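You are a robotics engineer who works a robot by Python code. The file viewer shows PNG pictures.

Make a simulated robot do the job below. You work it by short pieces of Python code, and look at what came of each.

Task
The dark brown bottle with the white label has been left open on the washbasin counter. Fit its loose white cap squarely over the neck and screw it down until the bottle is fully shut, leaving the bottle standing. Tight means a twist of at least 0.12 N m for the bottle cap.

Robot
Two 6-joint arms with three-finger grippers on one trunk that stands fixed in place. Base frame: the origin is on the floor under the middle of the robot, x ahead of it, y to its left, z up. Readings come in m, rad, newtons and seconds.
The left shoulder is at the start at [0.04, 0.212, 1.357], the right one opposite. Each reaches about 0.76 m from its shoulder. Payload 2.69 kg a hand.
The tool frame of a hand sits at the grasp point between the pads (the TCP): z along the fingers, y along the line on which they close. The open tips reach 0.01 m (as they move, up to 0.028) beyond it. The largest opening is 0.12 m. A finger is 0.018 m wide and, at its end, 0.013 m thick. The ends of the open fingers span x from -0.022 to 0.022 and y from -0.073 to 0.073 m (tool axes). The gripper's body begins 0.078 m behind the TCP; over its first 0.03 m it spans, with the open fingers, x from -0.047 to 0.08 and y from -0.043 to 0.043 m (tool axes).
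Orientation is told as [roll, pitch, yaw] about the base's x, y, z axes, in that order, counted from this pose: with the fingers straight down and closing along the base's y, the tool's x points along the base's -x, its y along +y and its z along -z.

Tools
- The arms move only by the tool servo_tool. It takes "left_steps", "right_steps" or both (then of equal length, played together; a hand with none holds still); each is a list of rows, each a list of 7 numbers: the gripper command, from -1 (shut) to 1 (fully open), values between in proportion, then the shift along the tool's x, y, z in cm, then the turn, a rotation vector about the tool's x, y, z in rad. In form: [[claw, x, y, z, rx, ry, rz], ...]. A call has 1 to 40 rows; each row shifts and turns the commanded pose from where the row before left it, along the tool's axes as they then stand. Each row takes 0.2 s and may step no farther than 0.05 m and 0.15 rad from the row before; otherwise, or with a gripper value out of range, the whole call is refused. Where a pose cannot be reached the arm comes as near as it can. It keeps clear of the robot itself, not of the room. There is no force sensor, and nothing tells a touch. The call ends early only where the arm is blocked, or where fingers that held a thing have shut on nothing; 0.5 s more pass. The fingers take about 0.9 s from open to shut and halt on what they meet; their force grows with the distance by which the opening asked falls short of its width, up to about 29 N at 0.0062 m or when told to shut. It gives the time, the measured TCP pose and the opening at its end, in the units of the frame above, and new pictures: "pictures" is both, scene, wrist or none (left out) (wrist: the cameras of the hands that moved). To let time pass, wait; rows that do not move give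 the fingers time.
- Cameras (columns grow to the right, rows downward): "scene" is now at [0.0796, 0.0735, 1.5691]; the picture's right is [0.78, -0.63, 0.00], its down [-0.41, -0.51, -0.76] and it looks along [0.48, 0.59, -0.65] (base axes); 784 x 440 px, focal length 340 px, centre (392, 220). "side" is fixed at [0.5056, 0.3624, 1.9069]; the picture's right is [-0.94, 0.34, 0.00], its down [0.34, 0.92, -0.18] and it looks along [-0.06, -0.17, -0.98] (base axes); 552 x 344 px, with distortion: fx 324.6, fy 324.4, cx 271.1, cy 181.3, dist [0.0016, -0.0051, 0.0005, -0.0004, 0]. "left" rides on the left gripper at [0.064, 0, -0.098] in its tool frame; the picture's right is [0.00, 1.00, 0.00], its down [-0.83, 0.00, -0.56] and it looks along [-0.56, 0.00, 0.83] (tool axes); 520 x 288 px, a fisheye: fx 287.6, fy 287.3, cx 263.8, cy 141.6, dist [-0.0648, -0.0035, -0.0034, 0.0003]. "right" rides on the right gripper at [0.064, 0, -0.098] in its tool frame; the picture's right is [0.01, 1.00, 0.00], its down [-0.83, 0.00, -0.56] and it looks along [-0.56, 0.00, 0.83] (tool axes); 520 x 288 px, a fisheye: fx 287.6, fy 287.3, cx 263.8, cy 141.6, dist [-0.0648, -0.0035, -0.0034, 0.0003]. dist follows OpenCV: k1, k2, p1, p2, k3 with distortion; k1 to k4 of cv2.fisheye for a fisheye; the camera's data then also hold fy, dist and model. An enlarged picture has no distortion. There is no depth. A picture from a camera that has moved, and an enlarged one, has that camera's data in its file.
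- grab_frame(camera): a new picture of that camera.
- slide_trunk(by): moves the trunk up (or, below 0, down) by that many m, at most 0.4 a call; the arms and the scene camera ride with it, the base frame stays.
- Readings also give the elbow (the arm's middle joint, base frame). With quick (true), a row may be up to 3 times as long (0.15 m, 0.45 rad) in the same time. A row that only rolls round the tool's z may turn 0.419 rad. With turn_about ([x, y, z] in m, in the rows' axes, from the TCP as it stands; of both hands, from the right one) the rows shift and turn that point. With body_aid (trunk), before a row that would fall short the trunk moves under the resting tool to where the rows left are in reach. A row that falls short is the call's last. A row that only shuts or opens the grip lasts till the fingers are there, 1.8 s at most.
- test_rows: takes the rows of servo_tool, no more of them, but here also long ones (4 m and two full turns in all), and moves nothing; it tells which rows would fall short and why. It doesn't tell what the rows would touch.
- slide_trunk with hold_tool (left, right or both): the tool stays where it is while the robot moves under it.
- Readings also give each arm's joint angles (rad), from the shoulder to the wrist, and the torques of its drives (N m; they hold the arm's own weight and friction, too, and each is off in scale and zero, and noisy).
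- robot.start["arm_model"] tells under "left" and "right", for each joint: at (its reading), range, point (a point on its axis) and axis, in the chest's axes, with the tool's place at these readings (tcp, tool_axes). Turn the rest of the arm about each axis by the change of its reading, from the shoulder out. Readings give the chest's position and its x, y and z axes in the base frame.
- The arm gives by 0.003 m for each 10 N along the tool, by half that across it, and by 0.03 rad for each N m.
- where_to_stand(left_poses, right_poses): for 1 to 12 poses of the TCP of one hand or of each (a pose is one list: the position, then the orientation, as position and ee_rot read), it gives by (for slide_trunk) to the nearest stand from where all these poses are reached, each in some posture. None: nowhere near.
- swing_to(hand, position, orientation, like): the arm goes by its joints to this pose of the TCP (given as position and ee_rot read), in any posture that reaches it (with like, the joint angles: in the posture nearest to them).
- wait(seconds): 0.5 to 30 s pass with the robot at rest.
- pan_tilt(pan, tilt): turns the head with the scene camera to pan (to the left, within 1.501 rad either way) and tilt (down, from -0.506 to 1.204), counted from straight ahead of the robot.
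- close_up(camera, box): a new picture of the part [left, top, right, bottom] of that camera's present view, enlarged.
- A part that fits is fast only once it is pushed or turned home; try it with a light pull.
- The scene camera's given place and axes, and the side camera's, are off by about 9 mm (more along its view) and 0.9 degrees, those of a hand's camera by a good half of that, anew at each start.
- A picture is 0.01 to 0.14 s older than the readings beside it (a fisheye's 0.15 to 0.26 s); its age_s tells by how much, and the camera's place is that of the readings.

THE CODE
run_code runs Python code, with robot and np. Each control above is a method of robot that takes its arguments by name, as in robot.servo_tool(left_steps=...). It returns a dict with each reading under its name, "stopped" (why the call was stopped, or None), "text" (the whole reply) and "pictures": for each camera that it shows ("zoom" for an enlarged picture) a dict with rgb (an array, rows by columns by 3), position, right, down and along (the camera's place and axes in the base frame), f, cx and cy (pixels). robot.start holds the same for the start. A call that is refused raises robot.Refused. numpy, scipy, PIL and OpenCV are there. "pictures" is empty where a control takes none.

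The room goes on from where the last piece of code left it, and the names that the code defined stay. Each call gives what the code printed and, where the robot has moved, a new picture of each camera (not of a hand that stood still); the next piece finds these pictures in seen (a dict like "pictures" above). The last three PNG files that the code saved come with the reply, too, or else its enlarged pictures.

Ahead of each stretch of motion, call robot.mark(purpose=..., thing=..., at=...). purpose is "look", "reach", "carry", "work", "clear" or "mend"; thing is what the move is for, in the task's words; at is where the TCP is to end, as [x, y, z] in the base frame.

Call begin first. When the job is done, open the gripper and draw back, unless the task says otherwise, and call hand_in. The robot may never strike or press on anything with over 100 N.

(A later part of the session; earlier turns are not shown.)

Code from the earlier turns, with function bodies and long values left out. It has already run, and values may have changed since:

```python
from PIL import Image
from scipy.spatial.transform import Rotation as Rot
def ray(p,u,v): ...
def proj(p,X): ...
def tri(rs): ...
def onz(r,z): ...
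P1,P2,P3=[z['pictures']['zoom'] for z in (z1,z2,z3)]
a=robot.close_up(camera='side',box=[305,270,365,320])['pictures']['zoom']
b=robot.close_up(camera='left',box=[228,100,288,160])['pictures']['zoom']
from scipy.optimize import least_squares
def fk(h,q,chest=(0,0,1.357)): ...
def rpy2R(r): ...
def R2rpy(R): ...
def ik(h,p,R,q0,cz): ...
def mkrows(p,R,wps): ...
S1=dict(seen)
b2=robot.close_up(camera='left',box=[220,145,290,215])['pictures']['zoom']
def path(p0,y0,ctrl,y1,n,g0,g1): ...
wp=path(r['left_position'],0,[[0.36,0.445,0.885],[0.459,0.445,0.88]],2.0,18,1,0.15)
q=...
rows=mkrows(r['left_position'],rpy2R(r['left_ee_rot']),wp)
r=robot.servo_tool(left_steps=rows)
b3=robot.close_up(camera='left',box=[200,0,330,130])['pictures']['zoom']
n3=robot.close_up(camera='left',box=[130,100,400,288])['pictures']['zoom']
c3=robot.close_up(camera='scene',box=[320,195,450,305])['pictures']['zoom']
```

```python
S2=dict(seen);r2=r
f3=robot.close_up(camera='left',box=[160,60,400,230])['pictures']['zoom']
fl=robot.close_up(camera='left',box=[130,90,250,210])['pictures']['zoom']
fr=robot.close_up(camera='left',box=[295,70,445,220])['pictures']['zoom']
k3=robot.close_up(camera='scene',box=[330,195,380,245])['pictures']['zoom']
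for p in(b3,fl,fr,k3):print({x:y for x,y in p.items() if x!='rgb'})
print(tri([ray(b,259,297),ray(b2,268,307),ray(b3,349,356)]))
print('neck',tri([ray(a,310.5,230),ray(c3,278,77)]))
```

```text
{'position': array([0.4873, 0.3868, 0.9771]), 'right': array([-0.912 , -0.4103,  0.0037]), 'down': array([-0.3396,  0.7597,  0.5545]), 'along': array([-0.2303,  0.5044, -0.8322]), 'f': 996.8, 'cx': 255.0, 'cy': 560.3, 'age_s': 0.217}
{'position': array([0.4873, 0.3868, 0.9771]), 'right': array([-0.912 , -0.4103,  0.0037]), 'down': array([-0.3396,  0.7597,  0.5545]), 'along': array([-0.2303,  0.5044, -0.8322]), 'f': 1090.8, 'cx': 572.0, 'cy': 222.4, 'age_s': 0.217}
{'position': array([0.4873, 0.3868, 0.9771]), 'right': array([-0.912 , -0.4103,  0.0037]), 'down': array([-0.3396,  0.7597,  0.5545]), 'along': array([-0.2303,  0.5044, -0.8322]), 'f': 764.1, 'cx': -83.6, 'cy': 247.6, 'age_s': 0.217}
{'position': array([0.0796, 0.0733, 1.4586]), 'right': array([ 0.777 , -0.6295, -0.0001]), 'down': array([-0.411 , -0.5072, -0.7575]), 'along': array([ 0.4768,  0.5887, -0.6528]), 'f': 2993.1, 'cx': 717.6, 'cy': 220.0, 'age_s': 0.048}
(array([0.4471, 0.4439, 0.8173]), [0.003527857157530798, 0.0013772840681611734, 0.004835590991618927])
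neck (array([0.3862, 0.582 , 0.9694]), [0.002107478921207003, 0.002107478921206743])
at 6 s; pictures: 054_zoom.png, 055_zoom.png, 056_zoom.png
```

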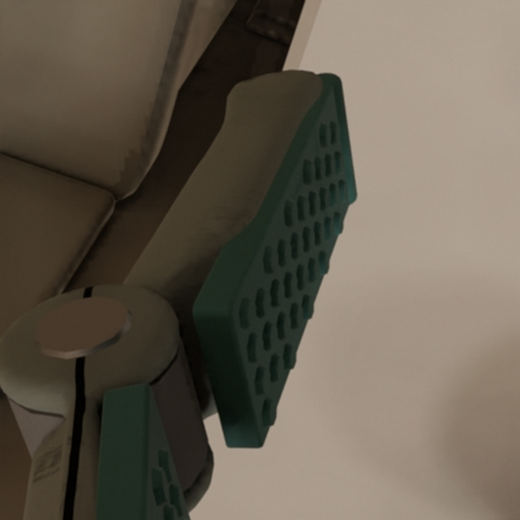

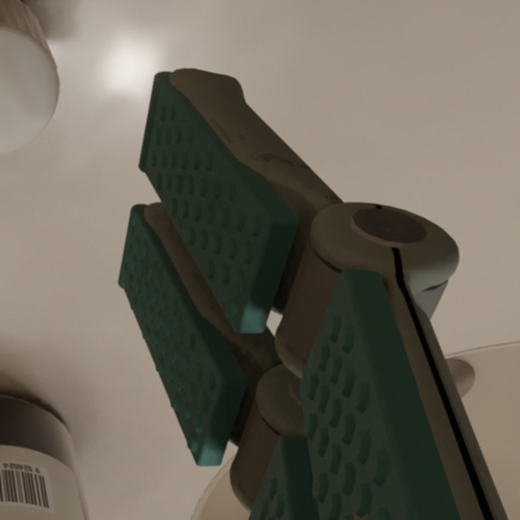

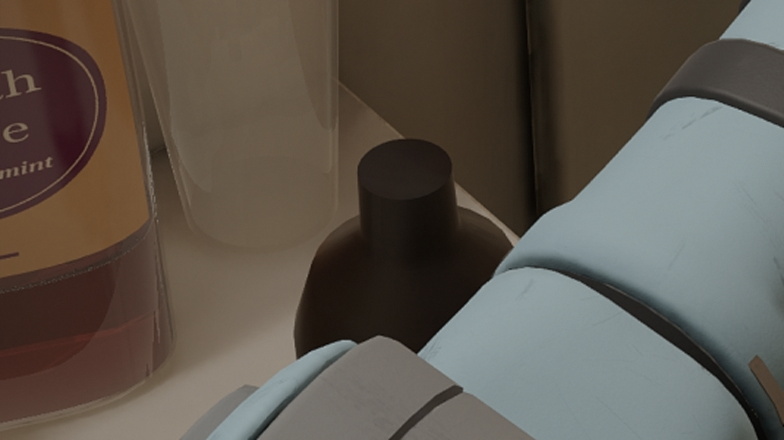

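```python
def cam(p,e):
    R=np.stack([p['right'],p['down'],p['along']],1)
    U,_,Vt=np.linalg.svd(R);R=U@Vt
    q=dict(p);q['position']=np.array(p['position'])+R@e[:3]
    R2=R@Rot.from_rotvec(e[3:]).as_matrix()
    q['right'],q['down'],q['along']=R2.T
    return q
TH=np.linspace(0,2*np.pi,361)
def circ_res(p,c,rad,pts,ax=None):
    U=np.stack([np.cos(TH),np.sin(TH),0*TH],1)
    if ax is not None:U=U@ax.T
    uv=proj(p,np.array(c)+rad*U);ce=uv[:-1].mean(0);out=[]
    for q in np.array(pts,float):
        A=uv[:-1];D=uv[1:]-A;t=np.clip(((q-A)*D).sum(1)/(D*D).sum(1),0,1);N=A+t[:,None]*D
        d=np.linalg.norm(N-q,axis=1);i=d.argmin();out.append(d[i]*np.sign((q-N[i])@(N[i]-ce)))
    return np.array(out)/p['f']
def cyl_res(p,c,rad,pts):
    out=[]
    for q in pts:
        o,d=ray(p,*q);dd=d[:2]/np.linalg.norm(d[:2]);v=np.array(c[:2])-o[:2]
        out.append((abs(v[0]*dd[1]-v[1]*dd[0])-rad)/((v@dd)/np.linalg.norm(d[:2])))
    return np.array(out)
def pt_res(p,X,uv): return (proj(p,X)[0]-uv)/p['f']
names=['cx','cy','zc','ch','cr','bx','by','bz','nr','br','tip','kx','ky']
x0=np.r_[np.zeros(18),0.452,0.445,0.78,0.028,0.0155,0.386,0.582,0.968,0.0123,0.033,0.022,0.515,0.366]
def base_res(x):
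    eL,eS,eD=x[:6],x[6:12],x[12:18];V=dict(zip(names,x[18:]));o=[]
    o+=[eL/np.r_[[.003]*3,[.006]*3],eS/np.r_[.005,.005,.008,[.01]*3],eD/np.r_[.005,.005,.008,[.01]*3]]
    ct=[V['cx'],V['cy'],V['zc']+V['ch']];cb=[V['cx'],V['cy'],V['zc']];s=0.002
    o+=[circ_res(cam(b,eL),ct,V['cr'],[(184,297),(335,297),(259,233),(259,361)])/s,circ_res(cam(b,eL),cb,V['cr'],[(262,164)])/s]
    o+=[circ_res(cam(b2,eL),ct,V['cr'],[(170,307),(367,307),(268,234),(268,380)])/s,circ_res(cam(b2,eL),cb,V['cr'],[(271,124)])/s]
    o+=[circ_res(cam(b3,eL),ct,V['cr'],[(256,356),(442,352),(349,269),(347,441)])/s,circ_res(cam(b3,eL),cb,V['cr'],[(340,221)])/s]
    o+=[pt_res(cam(P1,eS),ct,(499,317))/.001,circ_res(cam(P1,eS),cb,V['cr'],[(497,365)])/.001,circ_res(cam(c3,eS),cb,V['cr'],[(526,402)])/.001,cyl_res(cam(c3,eS),cb,V['cr'],[(499.5,370),(555,370)])/.001]
    o+=[pt_res(cam(P2,eD),ct,(168.5,84))/.0007]
    nt=[V['bx'],V['by'],V['bz']]
    o+=[circ_res(cam(a,eD),nt,V['nr'],[(280,230),(341,230),(310,198.5),(311,262)])/.0007]
    o+=[circ_res(cam(k3,eS),nt,V['nr'],[(357,170),(452,168),(405,138),(405,199)])/.001]
    o+=[cyl_res(cam(n3,eL),nt,V['br'],[(245,290),(243,445),(352,290),(385,445)])/.003,cyl_res(cam(P3,eL),nt,V['br'],[(233,256),(256,302),(318,191),(358,237)])/.003]
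    o+=[cyl_res(cam(a,eD),nt,V['br'],[(180,211),(205,238),(270,105),(305,127)])/.001]
    K=[V['kx'],V['ky'],V['zc']]
    o+=[pt_res(cam(P1,eS),K,(644,381))/.0015,pt_res(cam(P2,eD),K,(70,16))/.0015,pt_res(cam(c3,eS),K,(686,417))/.0015,pt_res(cam(robot.start['pictures']['left'],eL),K,(211,153))/.004,pt_res(cam(S1['left'],eL),K,(199,201.5))/.004]
    T=np.array(r2['left_position']);R=rpy2R(r2['left_ee_rot']);w=r2['left_width']/2
    for p,X,uv in [(fl,(.009,-w),(341,74)),(fl,(-.009,-w),(358,200)),(fr,(.022,w),(154,72)),(fr,(.004,w),(138,170)),(fr,(-.004,w),(131,205)),(fr,(-.022,w),(118,286))]:
        o.append(pt_res(cam(p,eL),T+R@np.r_[X,V['tip']],uv)/.005)
    return np.concatenate(o)
sol=least_squares(base_res,x0,x_scale=0.001)
sd=np.sqrt(np.diag(np.linalg.inv(sol.jac.T@sol.jac)))
print(sol.x[:18].reshape(3,6));print({n:(round(v,4),round(s,4)) for n,v,s in zip(names,sol.x[18:].tolist(),sd[18:].tolist())});print(sol.fun.round(1))
```

```text
[[-0.0036 -0.0034 -0.0033 -0.0012 -0.0063 -0.003 ]
 [-0.0024  0.0006  0.0067 -0.0042 -0.0057  0.0017]
 [ 0.0006 -0.0013  0.0012  0.0062  0.0036 -0.0023]]
{'cx': (0.4498, 0.0004), 'cy': (0.4399, 0.0004), 'zc': (0.7821, 0.0032), 'ch': (0.0295, 0.0008), 'cr': (0.0163, 0.0002), 'bx': (0.3783, 0.0007), 'by': (0.5771, 0.0007), 'bz': (0.9717, 0.0034), 'nr': (0.012, 0.0003), 'br': (0.0326, 0.0003), 'tip': (0.022, 0.003), 'kx': (0.5048, 0.0011), 'ky': (0.3603, 0.0009)}
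[-1.2 -1.1 -1.1 -0.2 -1.  -0.5 -0.5  0.1  0.8 -0.4 -0.6  0.2  0.1 -0.3
  0.2  0.6  0.4 -0.2 -1.1  0.8  0.1 -0.1  0.3  0.7 -0.2  0.1  0.4 -0.3
  0.3  0.3 -0.3 -0.7 -0.3  0.8  0.4 -0.1  0.1 -0.1  0.9 -0.2  0.8  0.1
  0.2 -0.1 -0.   0.1 -0.2 -0.1  0.   0.6 -1.1 -0.1 -0.5  0.9  0.3  1.
 -0.4  0.2  0.1 -0.2  0.   0.1 -0.4  0.2 -1.2 -0.5  0.  -0.3  0.9  0.7
  0.  -0.2  0.1 -0.3 -0.5  0.2  0.2 -0.  -0.3  0.1  0.5 -0.1 -0.2]
at 6 s; pictures: none, as the robot has not moved
```

```python
def cur(): return np.array(r['left_position']),rpy2R(r['left_ee_rot'])
robot.mark(purpose='reach',thing='white bottle cap',at=[0.4498,0.4399,0.817])
p,R=cur()
wp=path(p,2.0,[[0.4498,0.4399,0.85],[0.4498,0.4399,0.817]],2.2,6,0.15,-0.1)
r=robot.servo_tool(left_steps=mkrows(p,rpy2R([0.002,0,1.999]),wp))
print(r['text']);r4=r
b4=robot.close_up(camera='left',box=[180,50,370,240])['pictures']['zoom']
c4=robot.close_up(camera='scene',box=[385,255,455,310])['pictures']['zoom']
```

```text
t: 7.6
left_position: [0.4519, 0.4408, 0.819]
left_ee_rot: [0.0, 0.004, 2.201]
left_width: 0.0536
left_joint angles: [0.707, 0.496, 0.0, 0.787, 0.374, -1.559, 1.859]
left_joint torques: [8.76, 7.74, -0.19, 6.28, 0.04, -0.1, 0.07]
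left_elbow: [0.2297, 0.3516, 1.0673]
right_position: [0.5527, -0.2113, 1.0247]
right_ee_rot: [0.001, 0.001, -0.001]
right_width: 0.1201
right_joint angles: [1.218, 0.0, 0.0, 0.789, 0.0, -2.009, 0.0]
right_joint torques: [18.02, 0.23, -0.71, 3.3, 0.32, 0.21, 0.14]
right_elbow: [0.3266, -0.2108, 1.1716]
left joints allow a turn about the tool's z of: [4.712, -1.047]
trunk travel left (down, up): [-0.373, 0.124]
chest position: [0.0013, -0.0003, 1.2449]
chest axes: [[1.0, 0.0, -0.0003], [0.0, 1.0, -0.0001], [0.0003, 0.0001, 1.0]]
head pan, tilt: [0.89, 0.71]
at 8 s; pictures: scene, left, side, 058_zoom.png, 059_zoom.png
```

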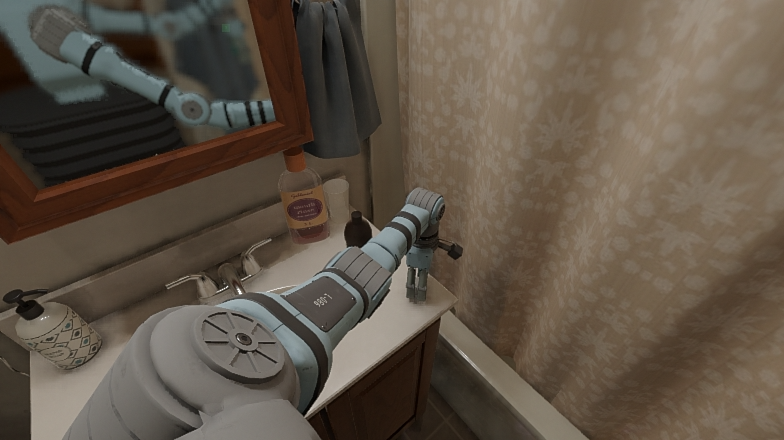

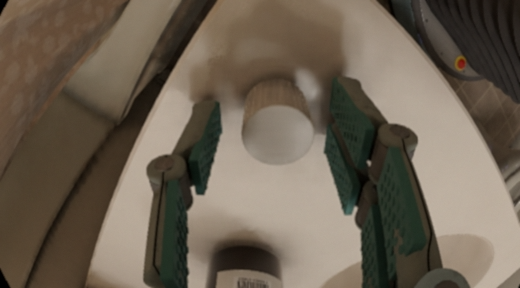

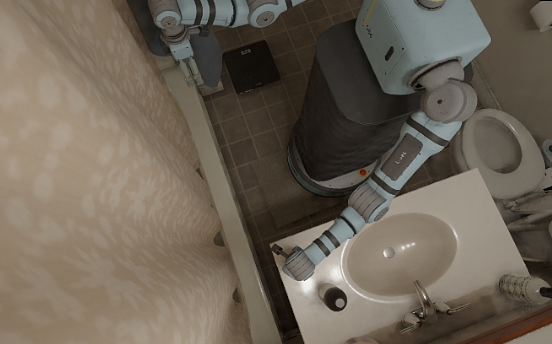

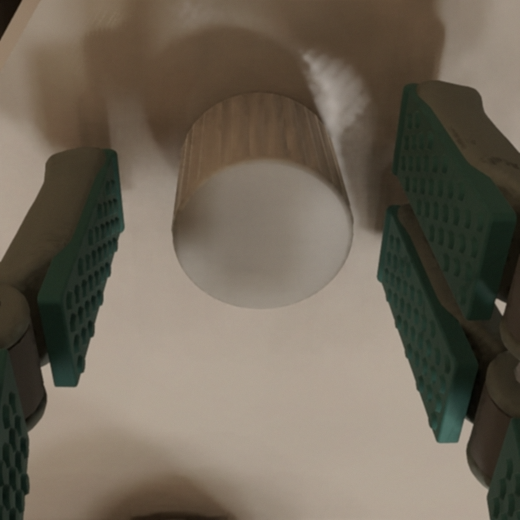

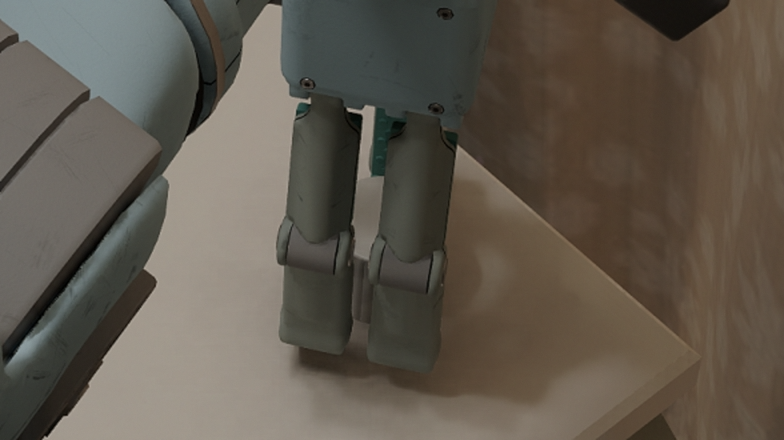

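```python
S4=dict(seen)
eL=sol.x[:6];V=dict(zip(names,sol.x[18:]))
p,R=cur()
def f(c): return np.r_[circ_res(cam(b4,eL),c,V['cr'],[(172,232),(354,232),(262,157),(262,309)]),circ_res(cam(b4,eL),c-[0,0,V['ch']],V['cr'],[(256,92)])]/.002
s=least_squares(f,np.array([0.45,0.44,0.81]),x_scale=.001);print(s.x,s.fun,R.T@(s.x-p))
print(fk('left',r['left_joint angles'],r['chest position'])[0],p)
print(fk('left',r2['left_joint angles'],r2['chest position'])[0],r2['left_position'])
w=r['left_width']/2
for X,uv in [((.009,-w),(117,150)),((-.009,-w),(124,230)),((.022,w),(404,85)),((.004,w),(392,173)),((-.004,w),(387,206)),((-.022,w),(377,279))]:
    o,d=ray(cam(b4,eL),*uv);o=R.T@(o-p);d=R.T@d;print(X,o+d*(X[1]-o[1])/d[1])
```

```text
[0.4493 0.4403 0.8113] [ 0.2736  0.2659 -0.1842 -0.3016 -0.0994] [-0.0011  0.0024  0.0077]
[0.4512 0.44   0.818 ] [0.4519 0.4408 0.819 ]
[0.4608 0.4449 0.8779] [0.4597, 0.4446, 0.8777]
(0.009, -0.0268) [ 0.0045 -0.0268  0.0324]
(-0.009, -0.0268) [-0.0142 -0.0268  0.0312]
(0.022, 0.0268) [0.0233 0.0268 0.0192]
(0.004, 0.0268) [0.0062 0.0268 0.0189]
(-0.004, 0.0268) [-0.0011  0.0268  0.0192]
(-0.022, 0.0268) [-0.0184  0.0268  0.0189]
at 8 s; pictures: none, as the robot has not moved
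```

```python
r=robot.servo_tool(left_steps=[[-0.25,-0.05,0.15,0.1,0,0,0],[-1,0,0,0,0,0,0]])
print(r['text']);r5=r
b5=robot.close_up(camera='left',box=[180,50,370,240])['pictures']['zoom']
c5=robot.close_up(camera='scene',box=[385,255,455,310])['pictures']['zoom']
```

```text
t: 8.4
left_position: [0.4483, 0.4396, 0.8186]
left_ee_rot: [-0.002, 0.002, 2.201]
left_width: 0.0321
left_joint angles: [0.693, 0.497, 0.0, 0.812, 0.379, -1.567, 1.868]
left_joint torques: [8.88, 7.65, -0.23, 5.18, 0.09, -0.01, -0.02]
left_elbow: [0.2264, 0.3517, 1.0635]
right_position: [0.5528, -0.2114, 1.0247]
right_ee_rot: [0.001, 0.001, -0.001]
right_width: 0.1201
right_joint angles: [1.218, 0.0, 0.0, 0.789, 0.0, -2.007, 0.0]
right_joint torques: [17.27, 1.12, -0.59, 3.29, 0.21, 0.25, 0.11]
right_elbow: [0.3266, -0.2108, 1.1716]
left joints allow a turn about the tool's z of: [4.887, -1.047]
trunk travel left (down, up): [-0.373, 0.124]
chest position: [0.0013, -0.0003, 1.2449]
chest axes: [[1.0, 0.0, -0.0003], [0.0, 1.0, -0.0001], [0.0003, 0.0001, 1.0]]
head pan, tilt: [0.89, 0.71]
at 8 s; pictures: scene, left, side, 062_zoom.png, 063_zoom.png
```

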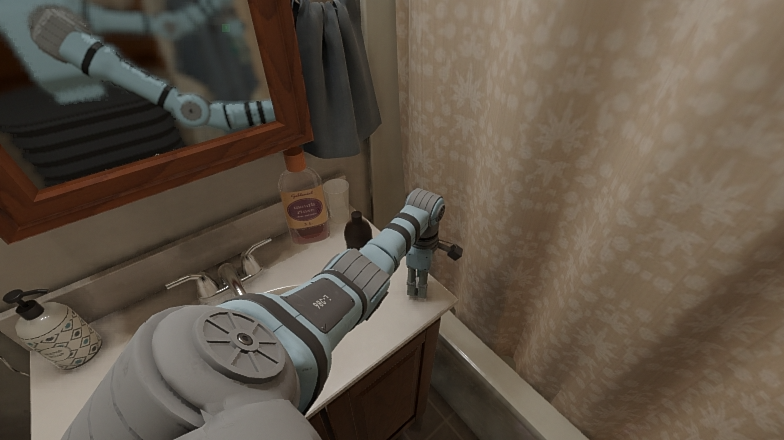

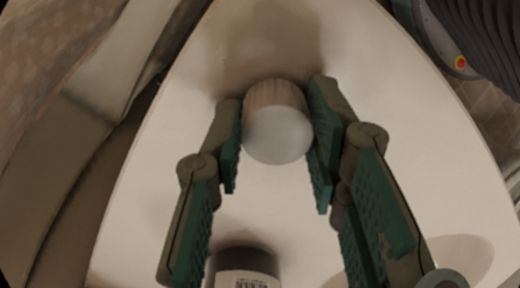

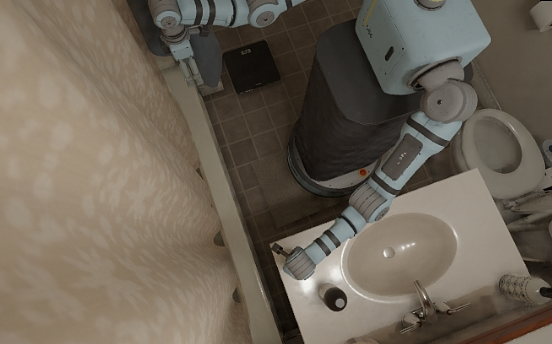

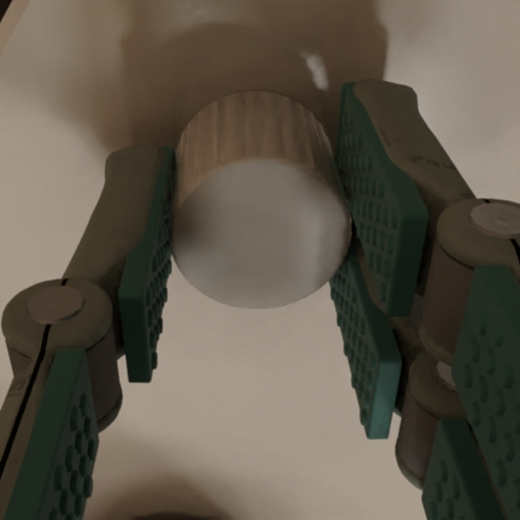

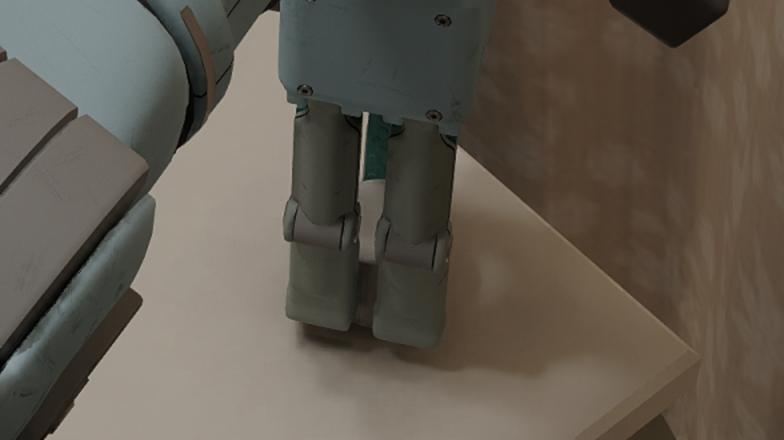

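```python
S5=dict(seen)
p,R=cur()
for up in (0,0.05):
    wp=path(p+[0,0,up],2.2,[[0.449,0.45,1.0],[0.425,0.52,1.032],[0.3783,0.5771,1.025]],3.35,13,-1,-1)
    q=r['left_joint angles'];print(up)
    for g,P,Q in wp:
        q,e=ik('left',P,Q,q,1.2447+up);print(P,q,round(e,4),round(np.hypot(P[0]-.378,P[1]-.577),3))
```

```text
0
[0.4482 0.4414 0.8431] [ 0.6887  0.5214  0.      0.9148  0.3969 -1.6662  1.9438] 0.0 0.153
[0.4477 0.445  0.8726] [ 0.6993  0.5517  0.      1.0043  0.4214 -1.7654  2.0344] 0.0 0.149
[0.4462 0.4509 0.9038] [ 0.7255  0.586   0.      1.0706  0.4464 -1.858   2.1303] 0.0 0.143
[0.4436 0.4593 0.934 ] [ 0.7627  0.6228  0.      1.1105  0.4688 -1.9371  2.2257] 0.0 0.135
[0.4397 0.4703 0.9609] [ 0.8046  0.6609  0.      1.1262  0.4871 -1.9988  2.3166] 0.0 0.123
[0.4343 0.4835 0.9832] [ 0.8567  0.6972  0.      1.0788  0.491  -2.0071  2.3803] 0.0079 0.109
[0.4275 0.4985 1.0004] [ 0.9092  0.7306  0.      1.0171  0.4825 -2.0071  2.4356] 0.0137 0.093
[0.4196 0.5143 1.0125] [ 0.9524  0.7637  0.      0.9616  0.4718 -2.0071  2.4908] 0.0159 0.075
[0.4108 0.53   1.0202] [ 0.9759  0.7995  0.      0.9258  0.4718 -2.0071  2.5512] 0.0156 0.057
[0.4016 0.5449 1.0242] [ 0.9772  0.8378  0.      0.9128  0.4879 -2.0071  2.6173] 0.0136 0.04
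[0.3927 0.5581 1.0258] [ 0.962   0.876   0.      0.916   0.5161 -2.0071  2.6846] 0.0107 0.024
[0.3847 0.569  1.0257] [ 0.9405  0.9098  0.      0.9254  0.5472 -2.0071  2.7458] 0.0076 0.01
[0.3783 0.5771 1.025 ] [ 0.9218  0.9355  0.      0.9332  0.5723 -2.0071  2.7935] 0.0048 0.0
0.05
[0.4482 0.4414 0.8864] [ 0.6897  0.5156  0.      0.8873  0.3914 -1.6404  1.9366] 0.0 0.153
[0.4477 0.445  0.908 ] [ 0.694   0.54    0.      0.9573  0.4111 -1.7146  2.0214] 0.0 0.149
[0.4462 0.4509 0.9311] [ 0.7073  0.5696  0.      1.0134  0.4332 -1.7853  2.1142] 0.0 0.143
[0.4436 0.4593 0.9537] [ 0.7273  0.6036  0.      1.0515  0.4565 -1.8463  2.2098] 0.0 0.135
[0.4397 0.4703 0.9741] [ 0.7501  0.6413  0.      1.0715  0.48   -1.8942  2.3041] 0.0 0.123
[0.4343 0.4835 0.9914] [ 0.7722  0.6816  0.      1.0753  0.5028 -1.9276  2.3945] 0.0 0.109
[0.4275 0.4985 1.005 ] [ 0.7904  0.7234  0.      1.0663  0.5246 -1.9468  2.4791] 0.0 0.093
[0.4196 0.5143 1.0148] [ 0.8031  0.7653  0.      1.048   0.5455 -1.9534  2.5571] 0.0 0.075
[0.4108 0.53   1.0211] [ 0.8093  0.8058  0.      1.0242  0.5656 -1.9498  2.6279] 0.0 0.057
[0.4016 0.5449 1.0246] [ 0.8095  0.8434  0.      0.9983  0.5853 -1.9392  2.6911] 0.0 0.04
[0.3927 0.5581 1.0258] [ 0.8048  0.8766  0.      0.9734  0.6043 -1.9246  2.746 ] 0.0 0.024
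[0.3847 0.569  1.0257] [ 0.797   0.9044  0.      0.9519  0.6218 -1.9092  2.7916] 0.0 0.01
[0.3783 0.5771 1.025 ] [ 0.7884  0.9253  0.      0.9357  0.6365 -1.8959  2.8263] 0.0 0.0
at 8 s; pictures: none, as the robot has not moved
```

```python
robot.mark(purpose='carry',thing='white bottle cap',at=[0.3783,0.5771,0.995])
r=robot.slide_trunk(by=0.055)
p,R=cur();print(p,r['chest position'],r['left_width'])
p=(p+fk('left',r['left_joint angles'],r['chest position'])[0])/2
wp=path(p,2.2,[[0.449,0.45,1.0],[0.425,0.52,1.034],[0.3783,0.5771,1.026]],3.35,12,-1,-1)
rows=mkrows(p,rpy2R([0,0.001,2.2]),wp)
t=robot.test_rows(left_steps=rows)['text'];print(t)
if 'every row' in t:
    r=robot.servo_tool(left_steps=rows);print(r['text']);r6=r
    b6=robot.close_up(camera='left',box=[190,10,360,180])['pictures']['zoom']
    sc=robot.grab_frame(camera='scene')['pictures']['scene'];u,v=proj(sc,[0.385,0.582,0.985])[0]
    c6=robot.close_up(camera='scene',box=[int(u)-35,int(v)-25,int(u)+35,int(v)+25])['pictures']['zoom']
```

```text
[0.4484 0.4394 0.8745] [0.0014, -0.0003, 1.3033] 0.0321
every row is in reach
t: 12.5
left_position: [0.3783, 0.5781, 1.0249]
left_ee_rot: [-0.003, 0.002, -2.931]
left_width: 0.0109
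left_joint angles: [0.768, 0.925, 0.0, 0.939, 0.646, -1.876, 2.836]
left_joint torques: [7.01, 10.57, -0.42, 5.33, -0.05, -0.05, 0.06]
left_elbow: [0.1826, 0.4474, 1.1924]
right_position: [0.5519, -0.2121, 1.0823]
right_ee_rot: [0.001, 0.001, -0.001]
right_width: 0.1201
right_joint angles: [1.215, 0.0, 0.0, 0.794, 0.0, -2.011, 0.0]
right_joint torques: [17.24, 0.26, -0.67, 4.37, 0.29, 0.16, 0.1]
right_elbow: [0.3251, -0.2108, 1.2257]
left joints allow a turn about the tool's z of: [5.76, -0.175]
trunk travel left (down, up): [-0.428, 0.069]
chest position: [-0.0003, -0.0003, 1.3014]
chest axes: [[1.0, 0.0, 0.0001], [0.0, 1.0, -0.0005], [-0.0001, 0.0005, 1.0]]
head pan, tilt: [0.89, 0.71]
at 13 s; pictures: scene, right, left, side, 068_zoom.png, 070_zoom.png
```

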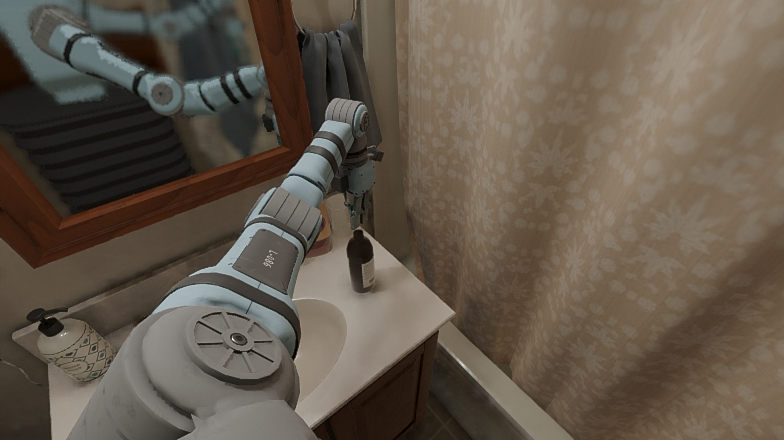

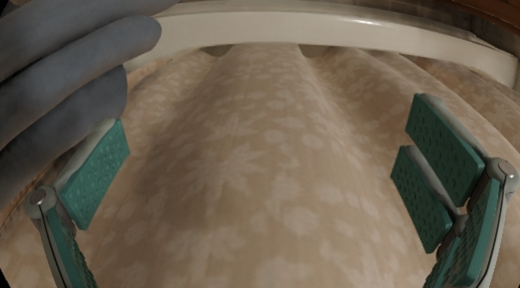

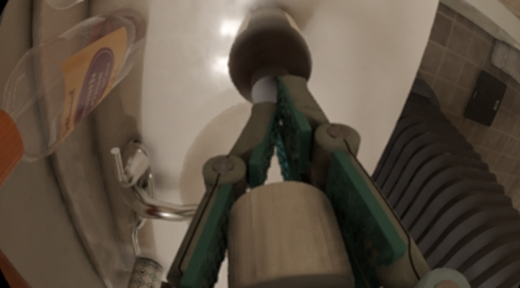

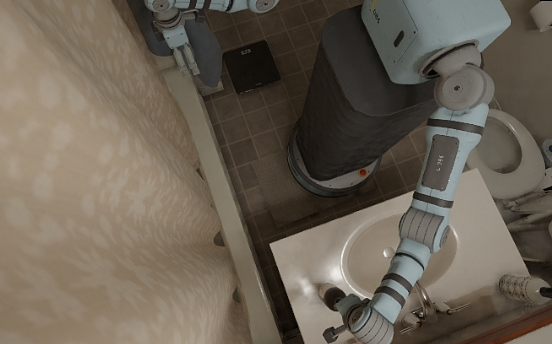

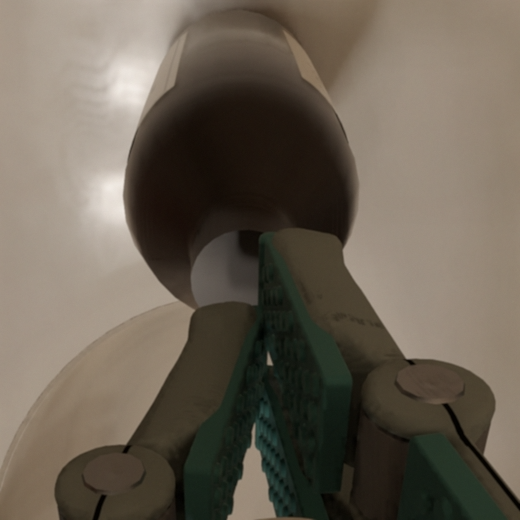

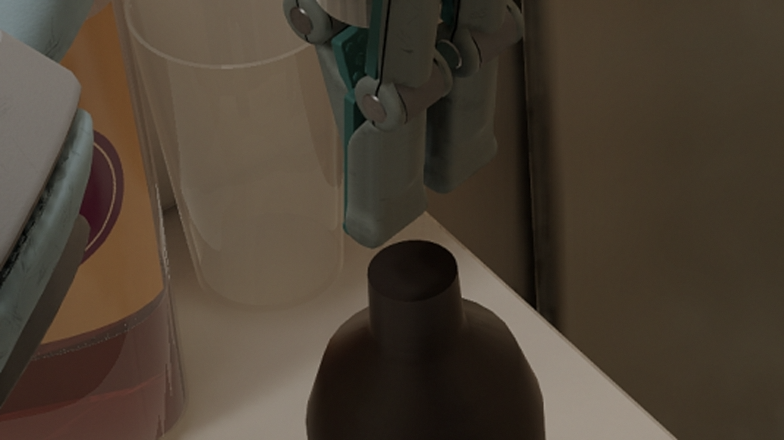

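```python
S6=dict(seen)
g6=robot.close_up(camera='left',box=[110,130,450,288])['pictures']['zoom']
h6=robot.close_up(camera='scene',box=[320,175,400,240])['pictures']['zoom']
i6=robot.close_up(camera='side',box=[305,272,385,332])['pictures']['zoom']
```

```text
at 13 s; pictures: 072_zoom.png, 073_zoom.png, 074_zoom.png
```

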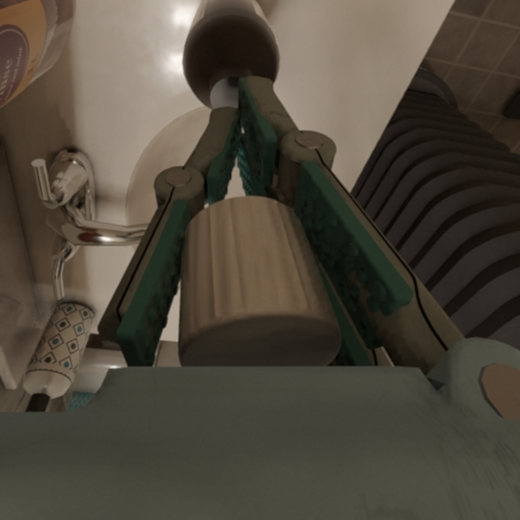

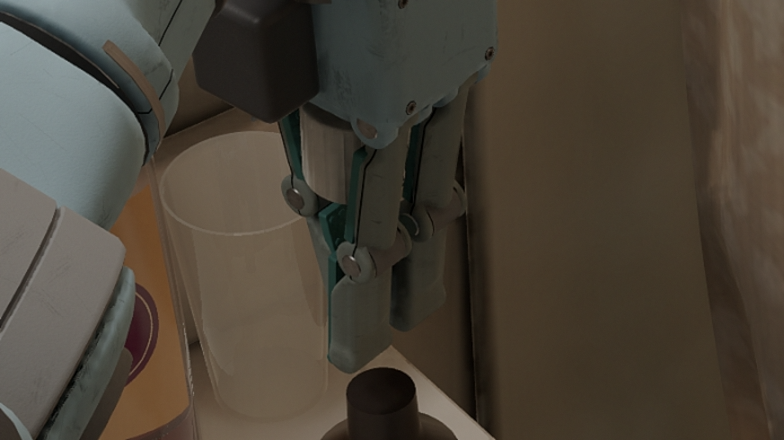

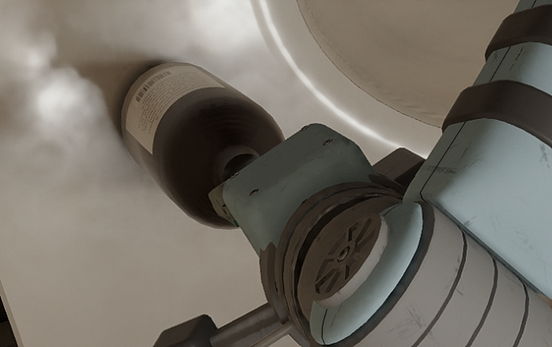

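```python
def intool(pic,rr,e=None):
    q=cam(pic,eL if e is None else e);p=np.array(rr['left_position']);R=rpy2R(rr['left_ee_rot'])
    q['position']=R.T@(q['position']-p)
    for k in('right','down','along'):q[k]=R.T@q[k]
    return q
G=intool(g6,r6);print(G['position'],G['f'])
def f(x):
    A=Rot.from_rotvec([x[3],x[4],0]).as_matrix();c=x[:3]
    return np.r_[circ_res(G,c,.0163,[(179,347),(341,338),(258,315),(205,324),(315,320),(325,360)],A),circ_res(G,c+A[:,2]*.0295,.0163,[(245,196),(215,202),(278,202),(194,217),(297,216)],A)]/.004
s=least_squares(f,[0.005,0,-0.06,0,0],x_scale=.001);print(s.x,s.fun.round(1))
def f(c): return circ_res(cam(b6,eL),c,V['nr'],[(191,280),(240,230),(205,247),(197,303)])/.002
s=least_squares(f,np.array([0.378,0.577,0.97]),x_scale=.001);print(s.x,s.fun)
print(proj(cam(b6,eL),[V['bx'],V['by'],V['bz']]),b6['f'])
print(proj(cam(c6,sol.x[6:12]),[V['bx'],V['by'],V['bz']]))
def save(p,name,gamma=0.55,k=1):
    im=(255*(p['rgb']/255.)**gamma).astype(np.uint8)
    Image.fromarray(im).resize((im.shape[1]*k,im.shape[0]*k),Image.BICUBIC).save(name)
h7=robot.close_up(camera='scene',box=[335,188,380,218])['pictures']['zoom']
save(h7,'a.png');save(g6,'b.png',k=2)
```

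```text
[ 0.0696 -0.0027 -0.0987] 318.7
[-0.0015  0.004  -0.0675  0.0522  0.0369] [ 0.7  2.8 -1.4  1.6 -0.6 -1.2 -0.5  0.1 -1.  -0.2 -0.5]
[0.3771 0.5768 0.9672] [ 0.081   0.0236 -0.0644 -0.0415]
[[245.5672 285.3255]] 769.0
[[413.495  268.8016]]
at 13 s; pictures: a.png, b.png
```

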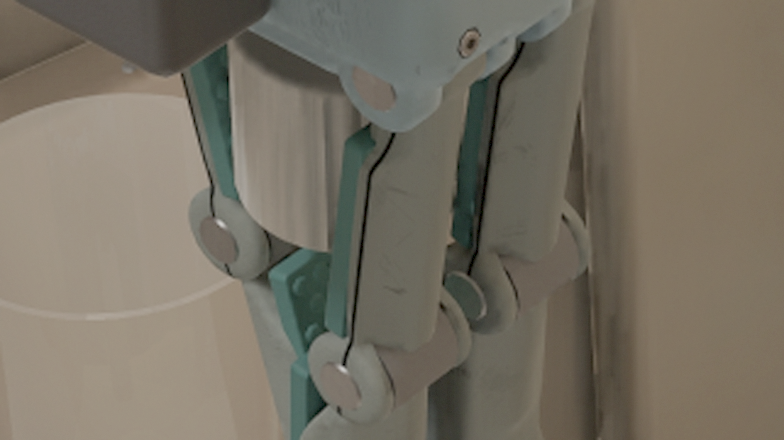

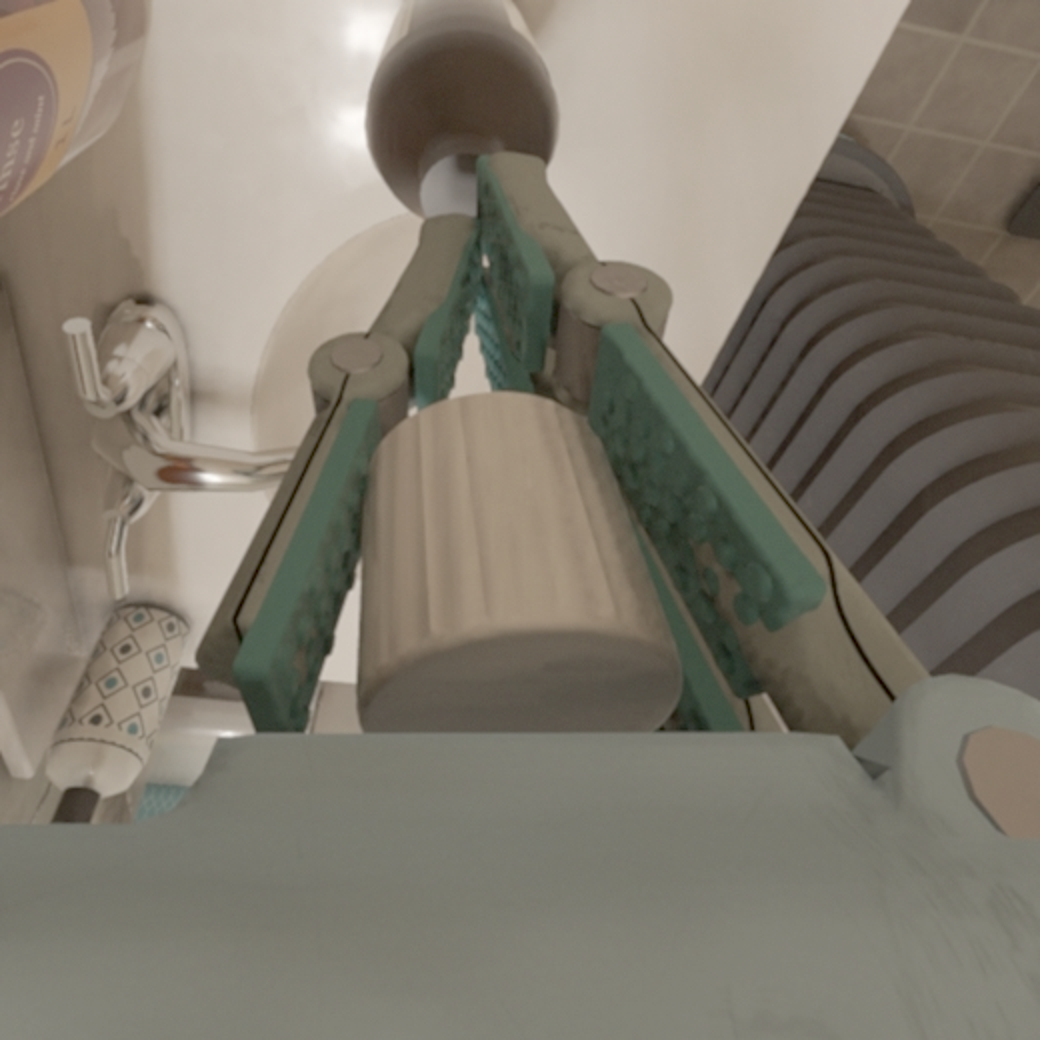

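```python
print('basin',[onz(ray(cam(P3,eL),*q),0.782) for q in [(240,77),(160,52),(115,5),(180,100),(100,30)]])
p,R=cur()
wp=path(p,3.35,[[0.425,0.51,1.025],[0.42,0.45,0.99],[0.408,0.455,0.88],[0.408,0.455,0.814]],3.1,14,-1,-1)
q=r['left_joint angles']
for g,P,Q in wp:
    q,e=ik('left',P,Q,q,1.3014);print(P,q,round(e,4),round(np.hypot(P[0]-.378,P[1]-.577),3))
rows=mkrows(p,rpy2R([-0.001,0.001,3.351]),wp)
print(robot.test_rows(left_steps=rows)['text'])
save(b5,'a.png',k=2)
```

```text
basin [array([0.2889, 0.5458, 0.782 ]), array([0.2743, 0.4942, 0.782 ]), array([0.2489, 0.4659, 0.782 ]), array([0.3024, 0.509 , 0.782 ]), array([0.262, 0.457, 0.782])]
[0.3858 0.5665 1.0245] [ 0.7785  0.8966  0.      0.9542  0.6266 -1.8922  2.8431] 0.0 0.013
[0.3939 0.5518 1.0227] [ 0.7705  0.8667  0.      0.9979  0.6191 -1.9109  2.8716] 0.0 0.03
[0.4016 0.5351 1.0185] [ 0.7544  0.8336  0.      1.0472  0.6134 -1.9265  2.9026] 0.0 0.048
[0.4078 0.5178 1.0109] [ 0.7292  0.7991  0.      1.097   0.609  -1.9344  2.9321] 0.0 0.066
[0.4121 0.5012 0.9992] [ 0.6954  0.7647  0.      1.141   0.6041 -1.9301  2.9558] 0.0 0.083
[0.4144 0.4865 0.9829] [ 0.6551  0.7311  0.      1.1728  0.5964 -1.9102  2.9693] 0.0 0.098
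[0.4149 0.4746 0.9624] [ 0.6122  0.6985  0.      1.1863  0.5841 -1.873   2.9697] 0.0 0.109
[0.4142 0.4658 0.9386] [ 0.5719  0.6667  0.      1.1768  0.5665 -1.8195  2.9554] 0.0 0.117
[0.4127 0.46   0.9129] [ 0.5397  0.6359  0.      1.1421  0.5448 -1.7523  2.9274] 0.0 0.122
[0.4111 0.4568 0.8871] [ 0.52    0.6066  0.      1.0834  0.5209 -1.6761  2.8888] 0.0 0.125
[0.4096 0.4554 0.8631] [ 0.5146  0.5796  0.      1.0057  0.4973 -1.5965  2.8439] 0.0 0.126
[0.4086 0.455  0.8423] [ 0.5224  0.556   0.      0.9171  0.476  -1.5192  2.7976] 0.0 0.126
[0.4081 0.455  0.8258] [ 0.5394  0.5368  0.      0.8277  0.4581 -1.45    2.7548] 0.0 0.126
[0.408 0.455 0.814] [ 0.5599  0.5226  0.      0.7491  0.4443 -1.3939  2.7196] 0.0 0.126
every row is in reach
at 13 s; pictures: scene, side, a.png
```

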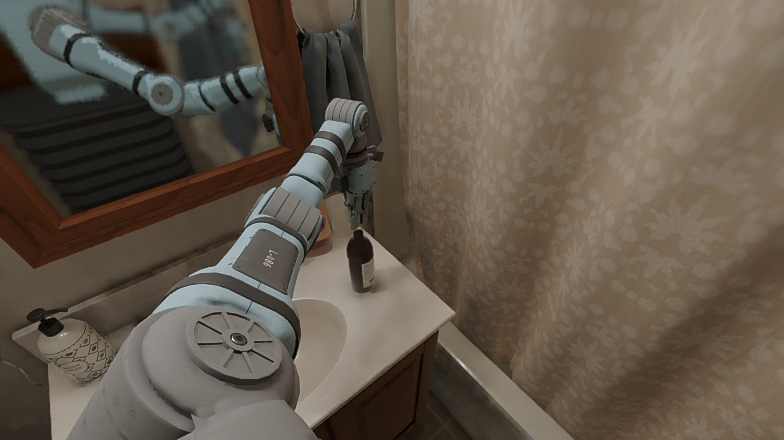

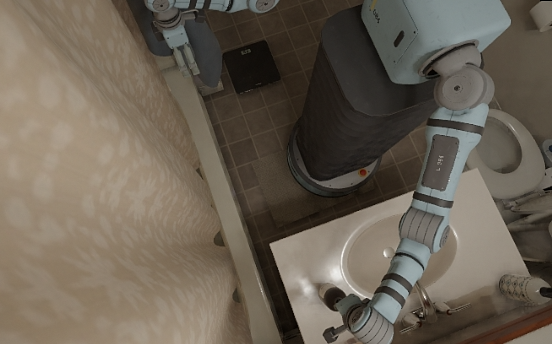

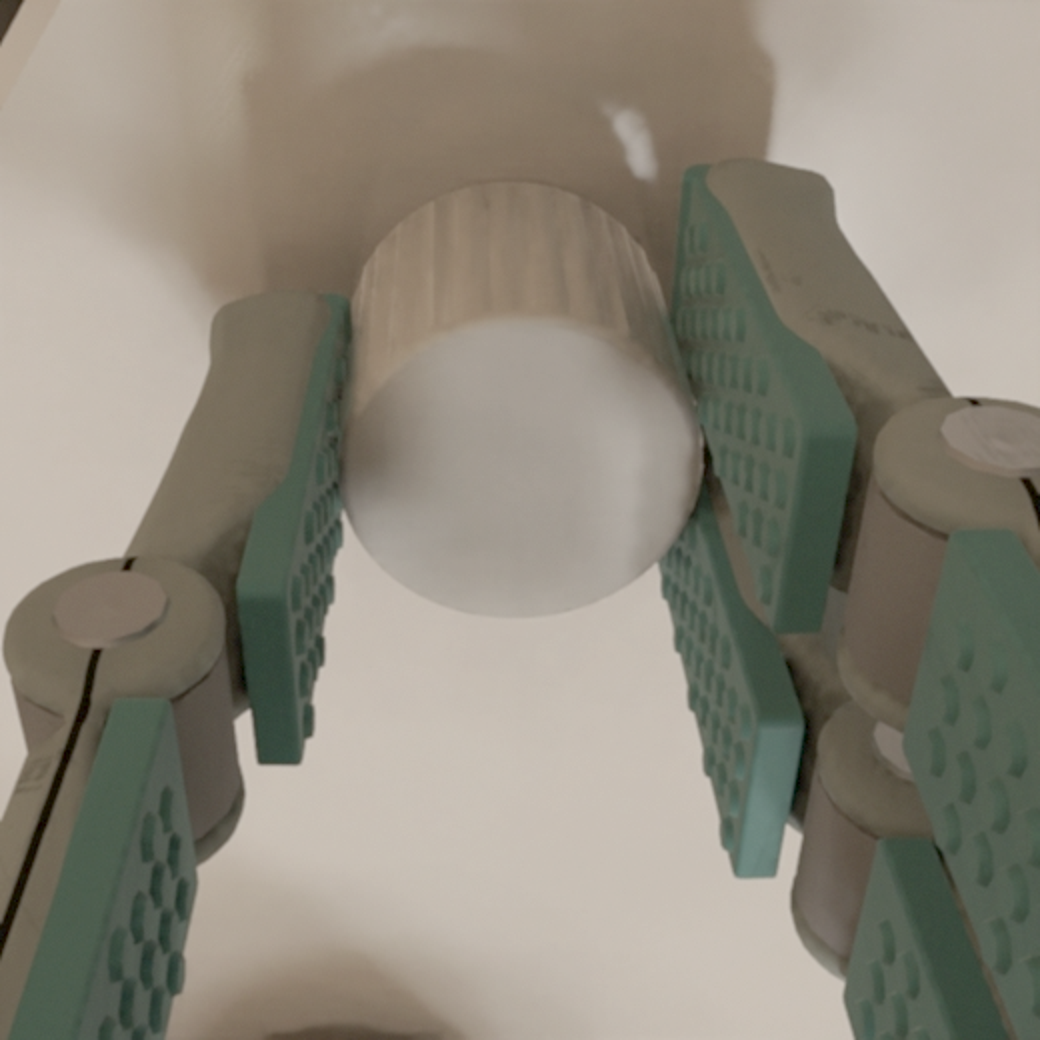

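```python
robot.mark(purpose='mend',thing='white bottle cap',at=[0.408,0.455,0.814])
wp=path(p,3.35,[[0.425,0.51,1.025],[0.42,0.45,0.99],[0.408,0.455,0.88],[0.408,0.455,0.815]],2.95,14,-1,-1)
rows=mkrows(p,rpy2R([-0.001,0.001,3.351]),wp)
r=robot.servo_tool(left_steps=rows);print(r['text']);r7=r
g7=robot.close_up(camera='left',box=[110,130,450,288])['pictures']['zoom']
def scene_zoom(X,w=35,h=22):
    sc=robot.grab_frame(camera='scene')['pictures']['scene'];u,v=proj(cam(sc,sol.x[6:12]),X)[0]
    return robot.close_up(camera='scene',box=[int(u)-w,int(v)-h,int(u)+w,int(v)+h])['pictures']['zoom']
c7=scene_zoom([0.408,0.455,0.82])
```

```text
t: 15.8
left_position: [0.4069, 0.4529, 0.8136]
left_ee_rot: [0.001, 0.006, 2.954]
left_width: 0.0109
left_joint angles: [0.532, 0.527, 0.0, 0.796, 0.457, -1.407, 2.587]
left_joint torques: [7.34, 9.22, -0.21, 5.92, 0.12, -0.02, 0.04]
left_elbow: [0.1939, 0.359, 1.0969]
right_position: [0.5523, -0.2123, 1.082]
right_ee_rot: [0.001, 0.001, -0.001]
right_width: 0.1201
right_joint angles: [1.215, 0.0, 0.0, 0.794, 0.0, -2.011, 0.0]
right_joint torques: [17.83, 0.51, -0.57, 3.75, 0.26, 0.25, 0.14]
right_elbow: [0.3251, -0.2108, 1.2257]
left joints allow a turn about the tool's z of: [5.585, -0.349]
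trunk travel left (down, up): [-0.428, 0.069]
chest position: [0.0001, -0.0007, 1.3014]
chest axes: [[1.0, 0.0, -0.0002], [0.0, 1.0, -0.0002], [0.0002, 0.0002, 1.0]]
head pan, tilt: [0.89, 0.71]
at 16 s; pictures: scene, left, side, 079_zoom.png, 081_zoom.png
```

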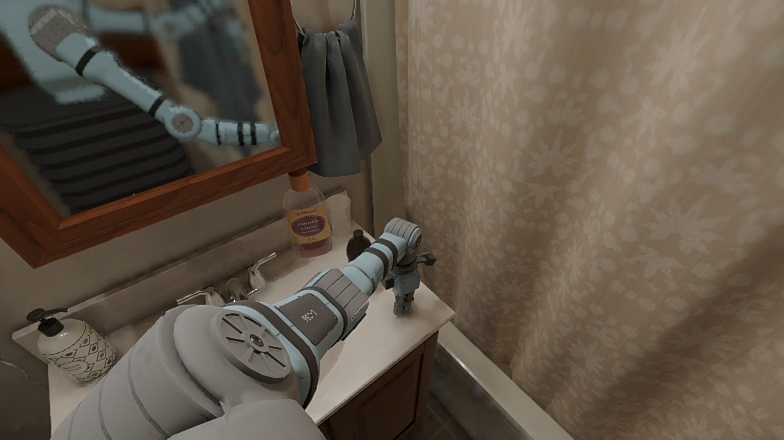

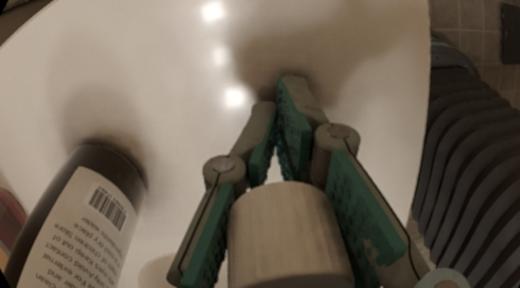

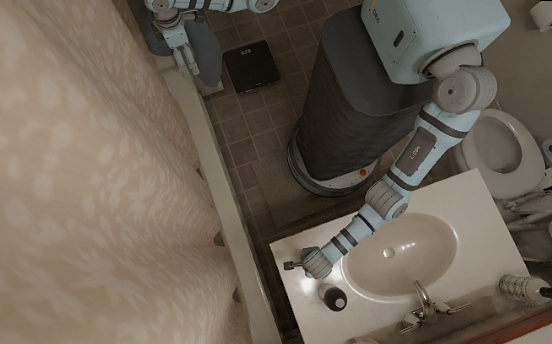

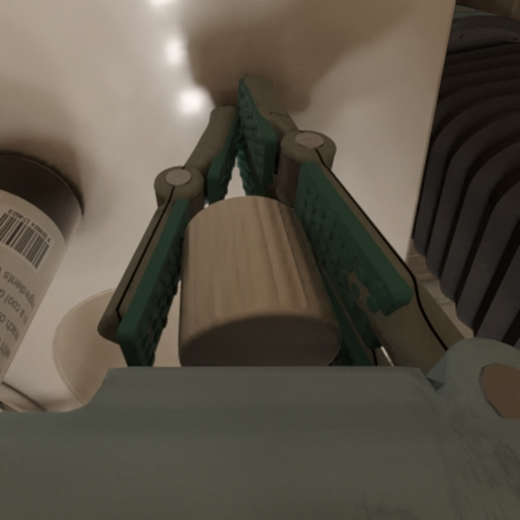

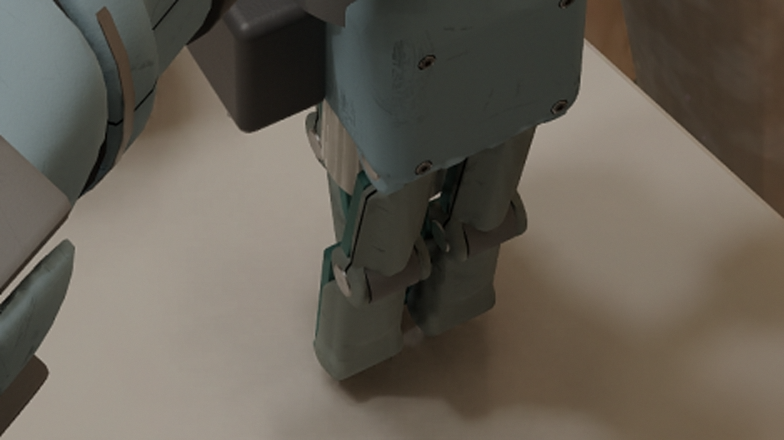

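```python
S7=dict(seen)
r=robot.servo_tool(left_steps=[[-0.35,0,0,0,0,0,0]]);print(r['text']);r8=r
b8=robot.close_up(camera='left',box=[180,50,370,240])['pictures']['zoom']
c8=scene_zoom([0.408,0.455,0.81])
```

```text
t: 16.6
left_position: [0.407, 0.453, 0.8134]
left_ee_rot: [0.001, 0.006, 2.954]
left_width: 0.0387
left_joint angles: [0.534, 0.527, 0.0, 0.791, 0.456, -1.405, 2.587]
left_joint torques: [7.71, 8.46, -0.32, 5.67, 0.04, 0.03, 0.03]
left_elbow: [0.1939, 0.359, 1.0969]
right_position: [0.5523, -0.2123, 1.0821]
right_ee_rot: [0.001, 0.001, -0.001]
right_width: 0.1201
right_joint angles: [1.215, 0.0, 0.0, 0.794, 0.0, -2.011, 0.0]
right_joint torques: [16.53, 0.99, -0.1, 3.86, 0.23, 0.16, 0.14]
right_elbow: [0.3251, -0.2108, 1.2257]
left joints allow a turn about the tool's z of: [5.585, -0.349]
trunk travel left (down, up): [-0.428, 0.069]
chest position: [0.0001, -0.0008, 1.3014]
chest axes: [[1.0, 0.0, -0.0002], [0.0, 1.0, -0.0001], [0.0002, 0.0001, 1.0]]
head pan, tilt: [0.89, 0.71]
at 17 s; pictures: scene, left, side, 084_zoom.png, 086_zoom.png
```

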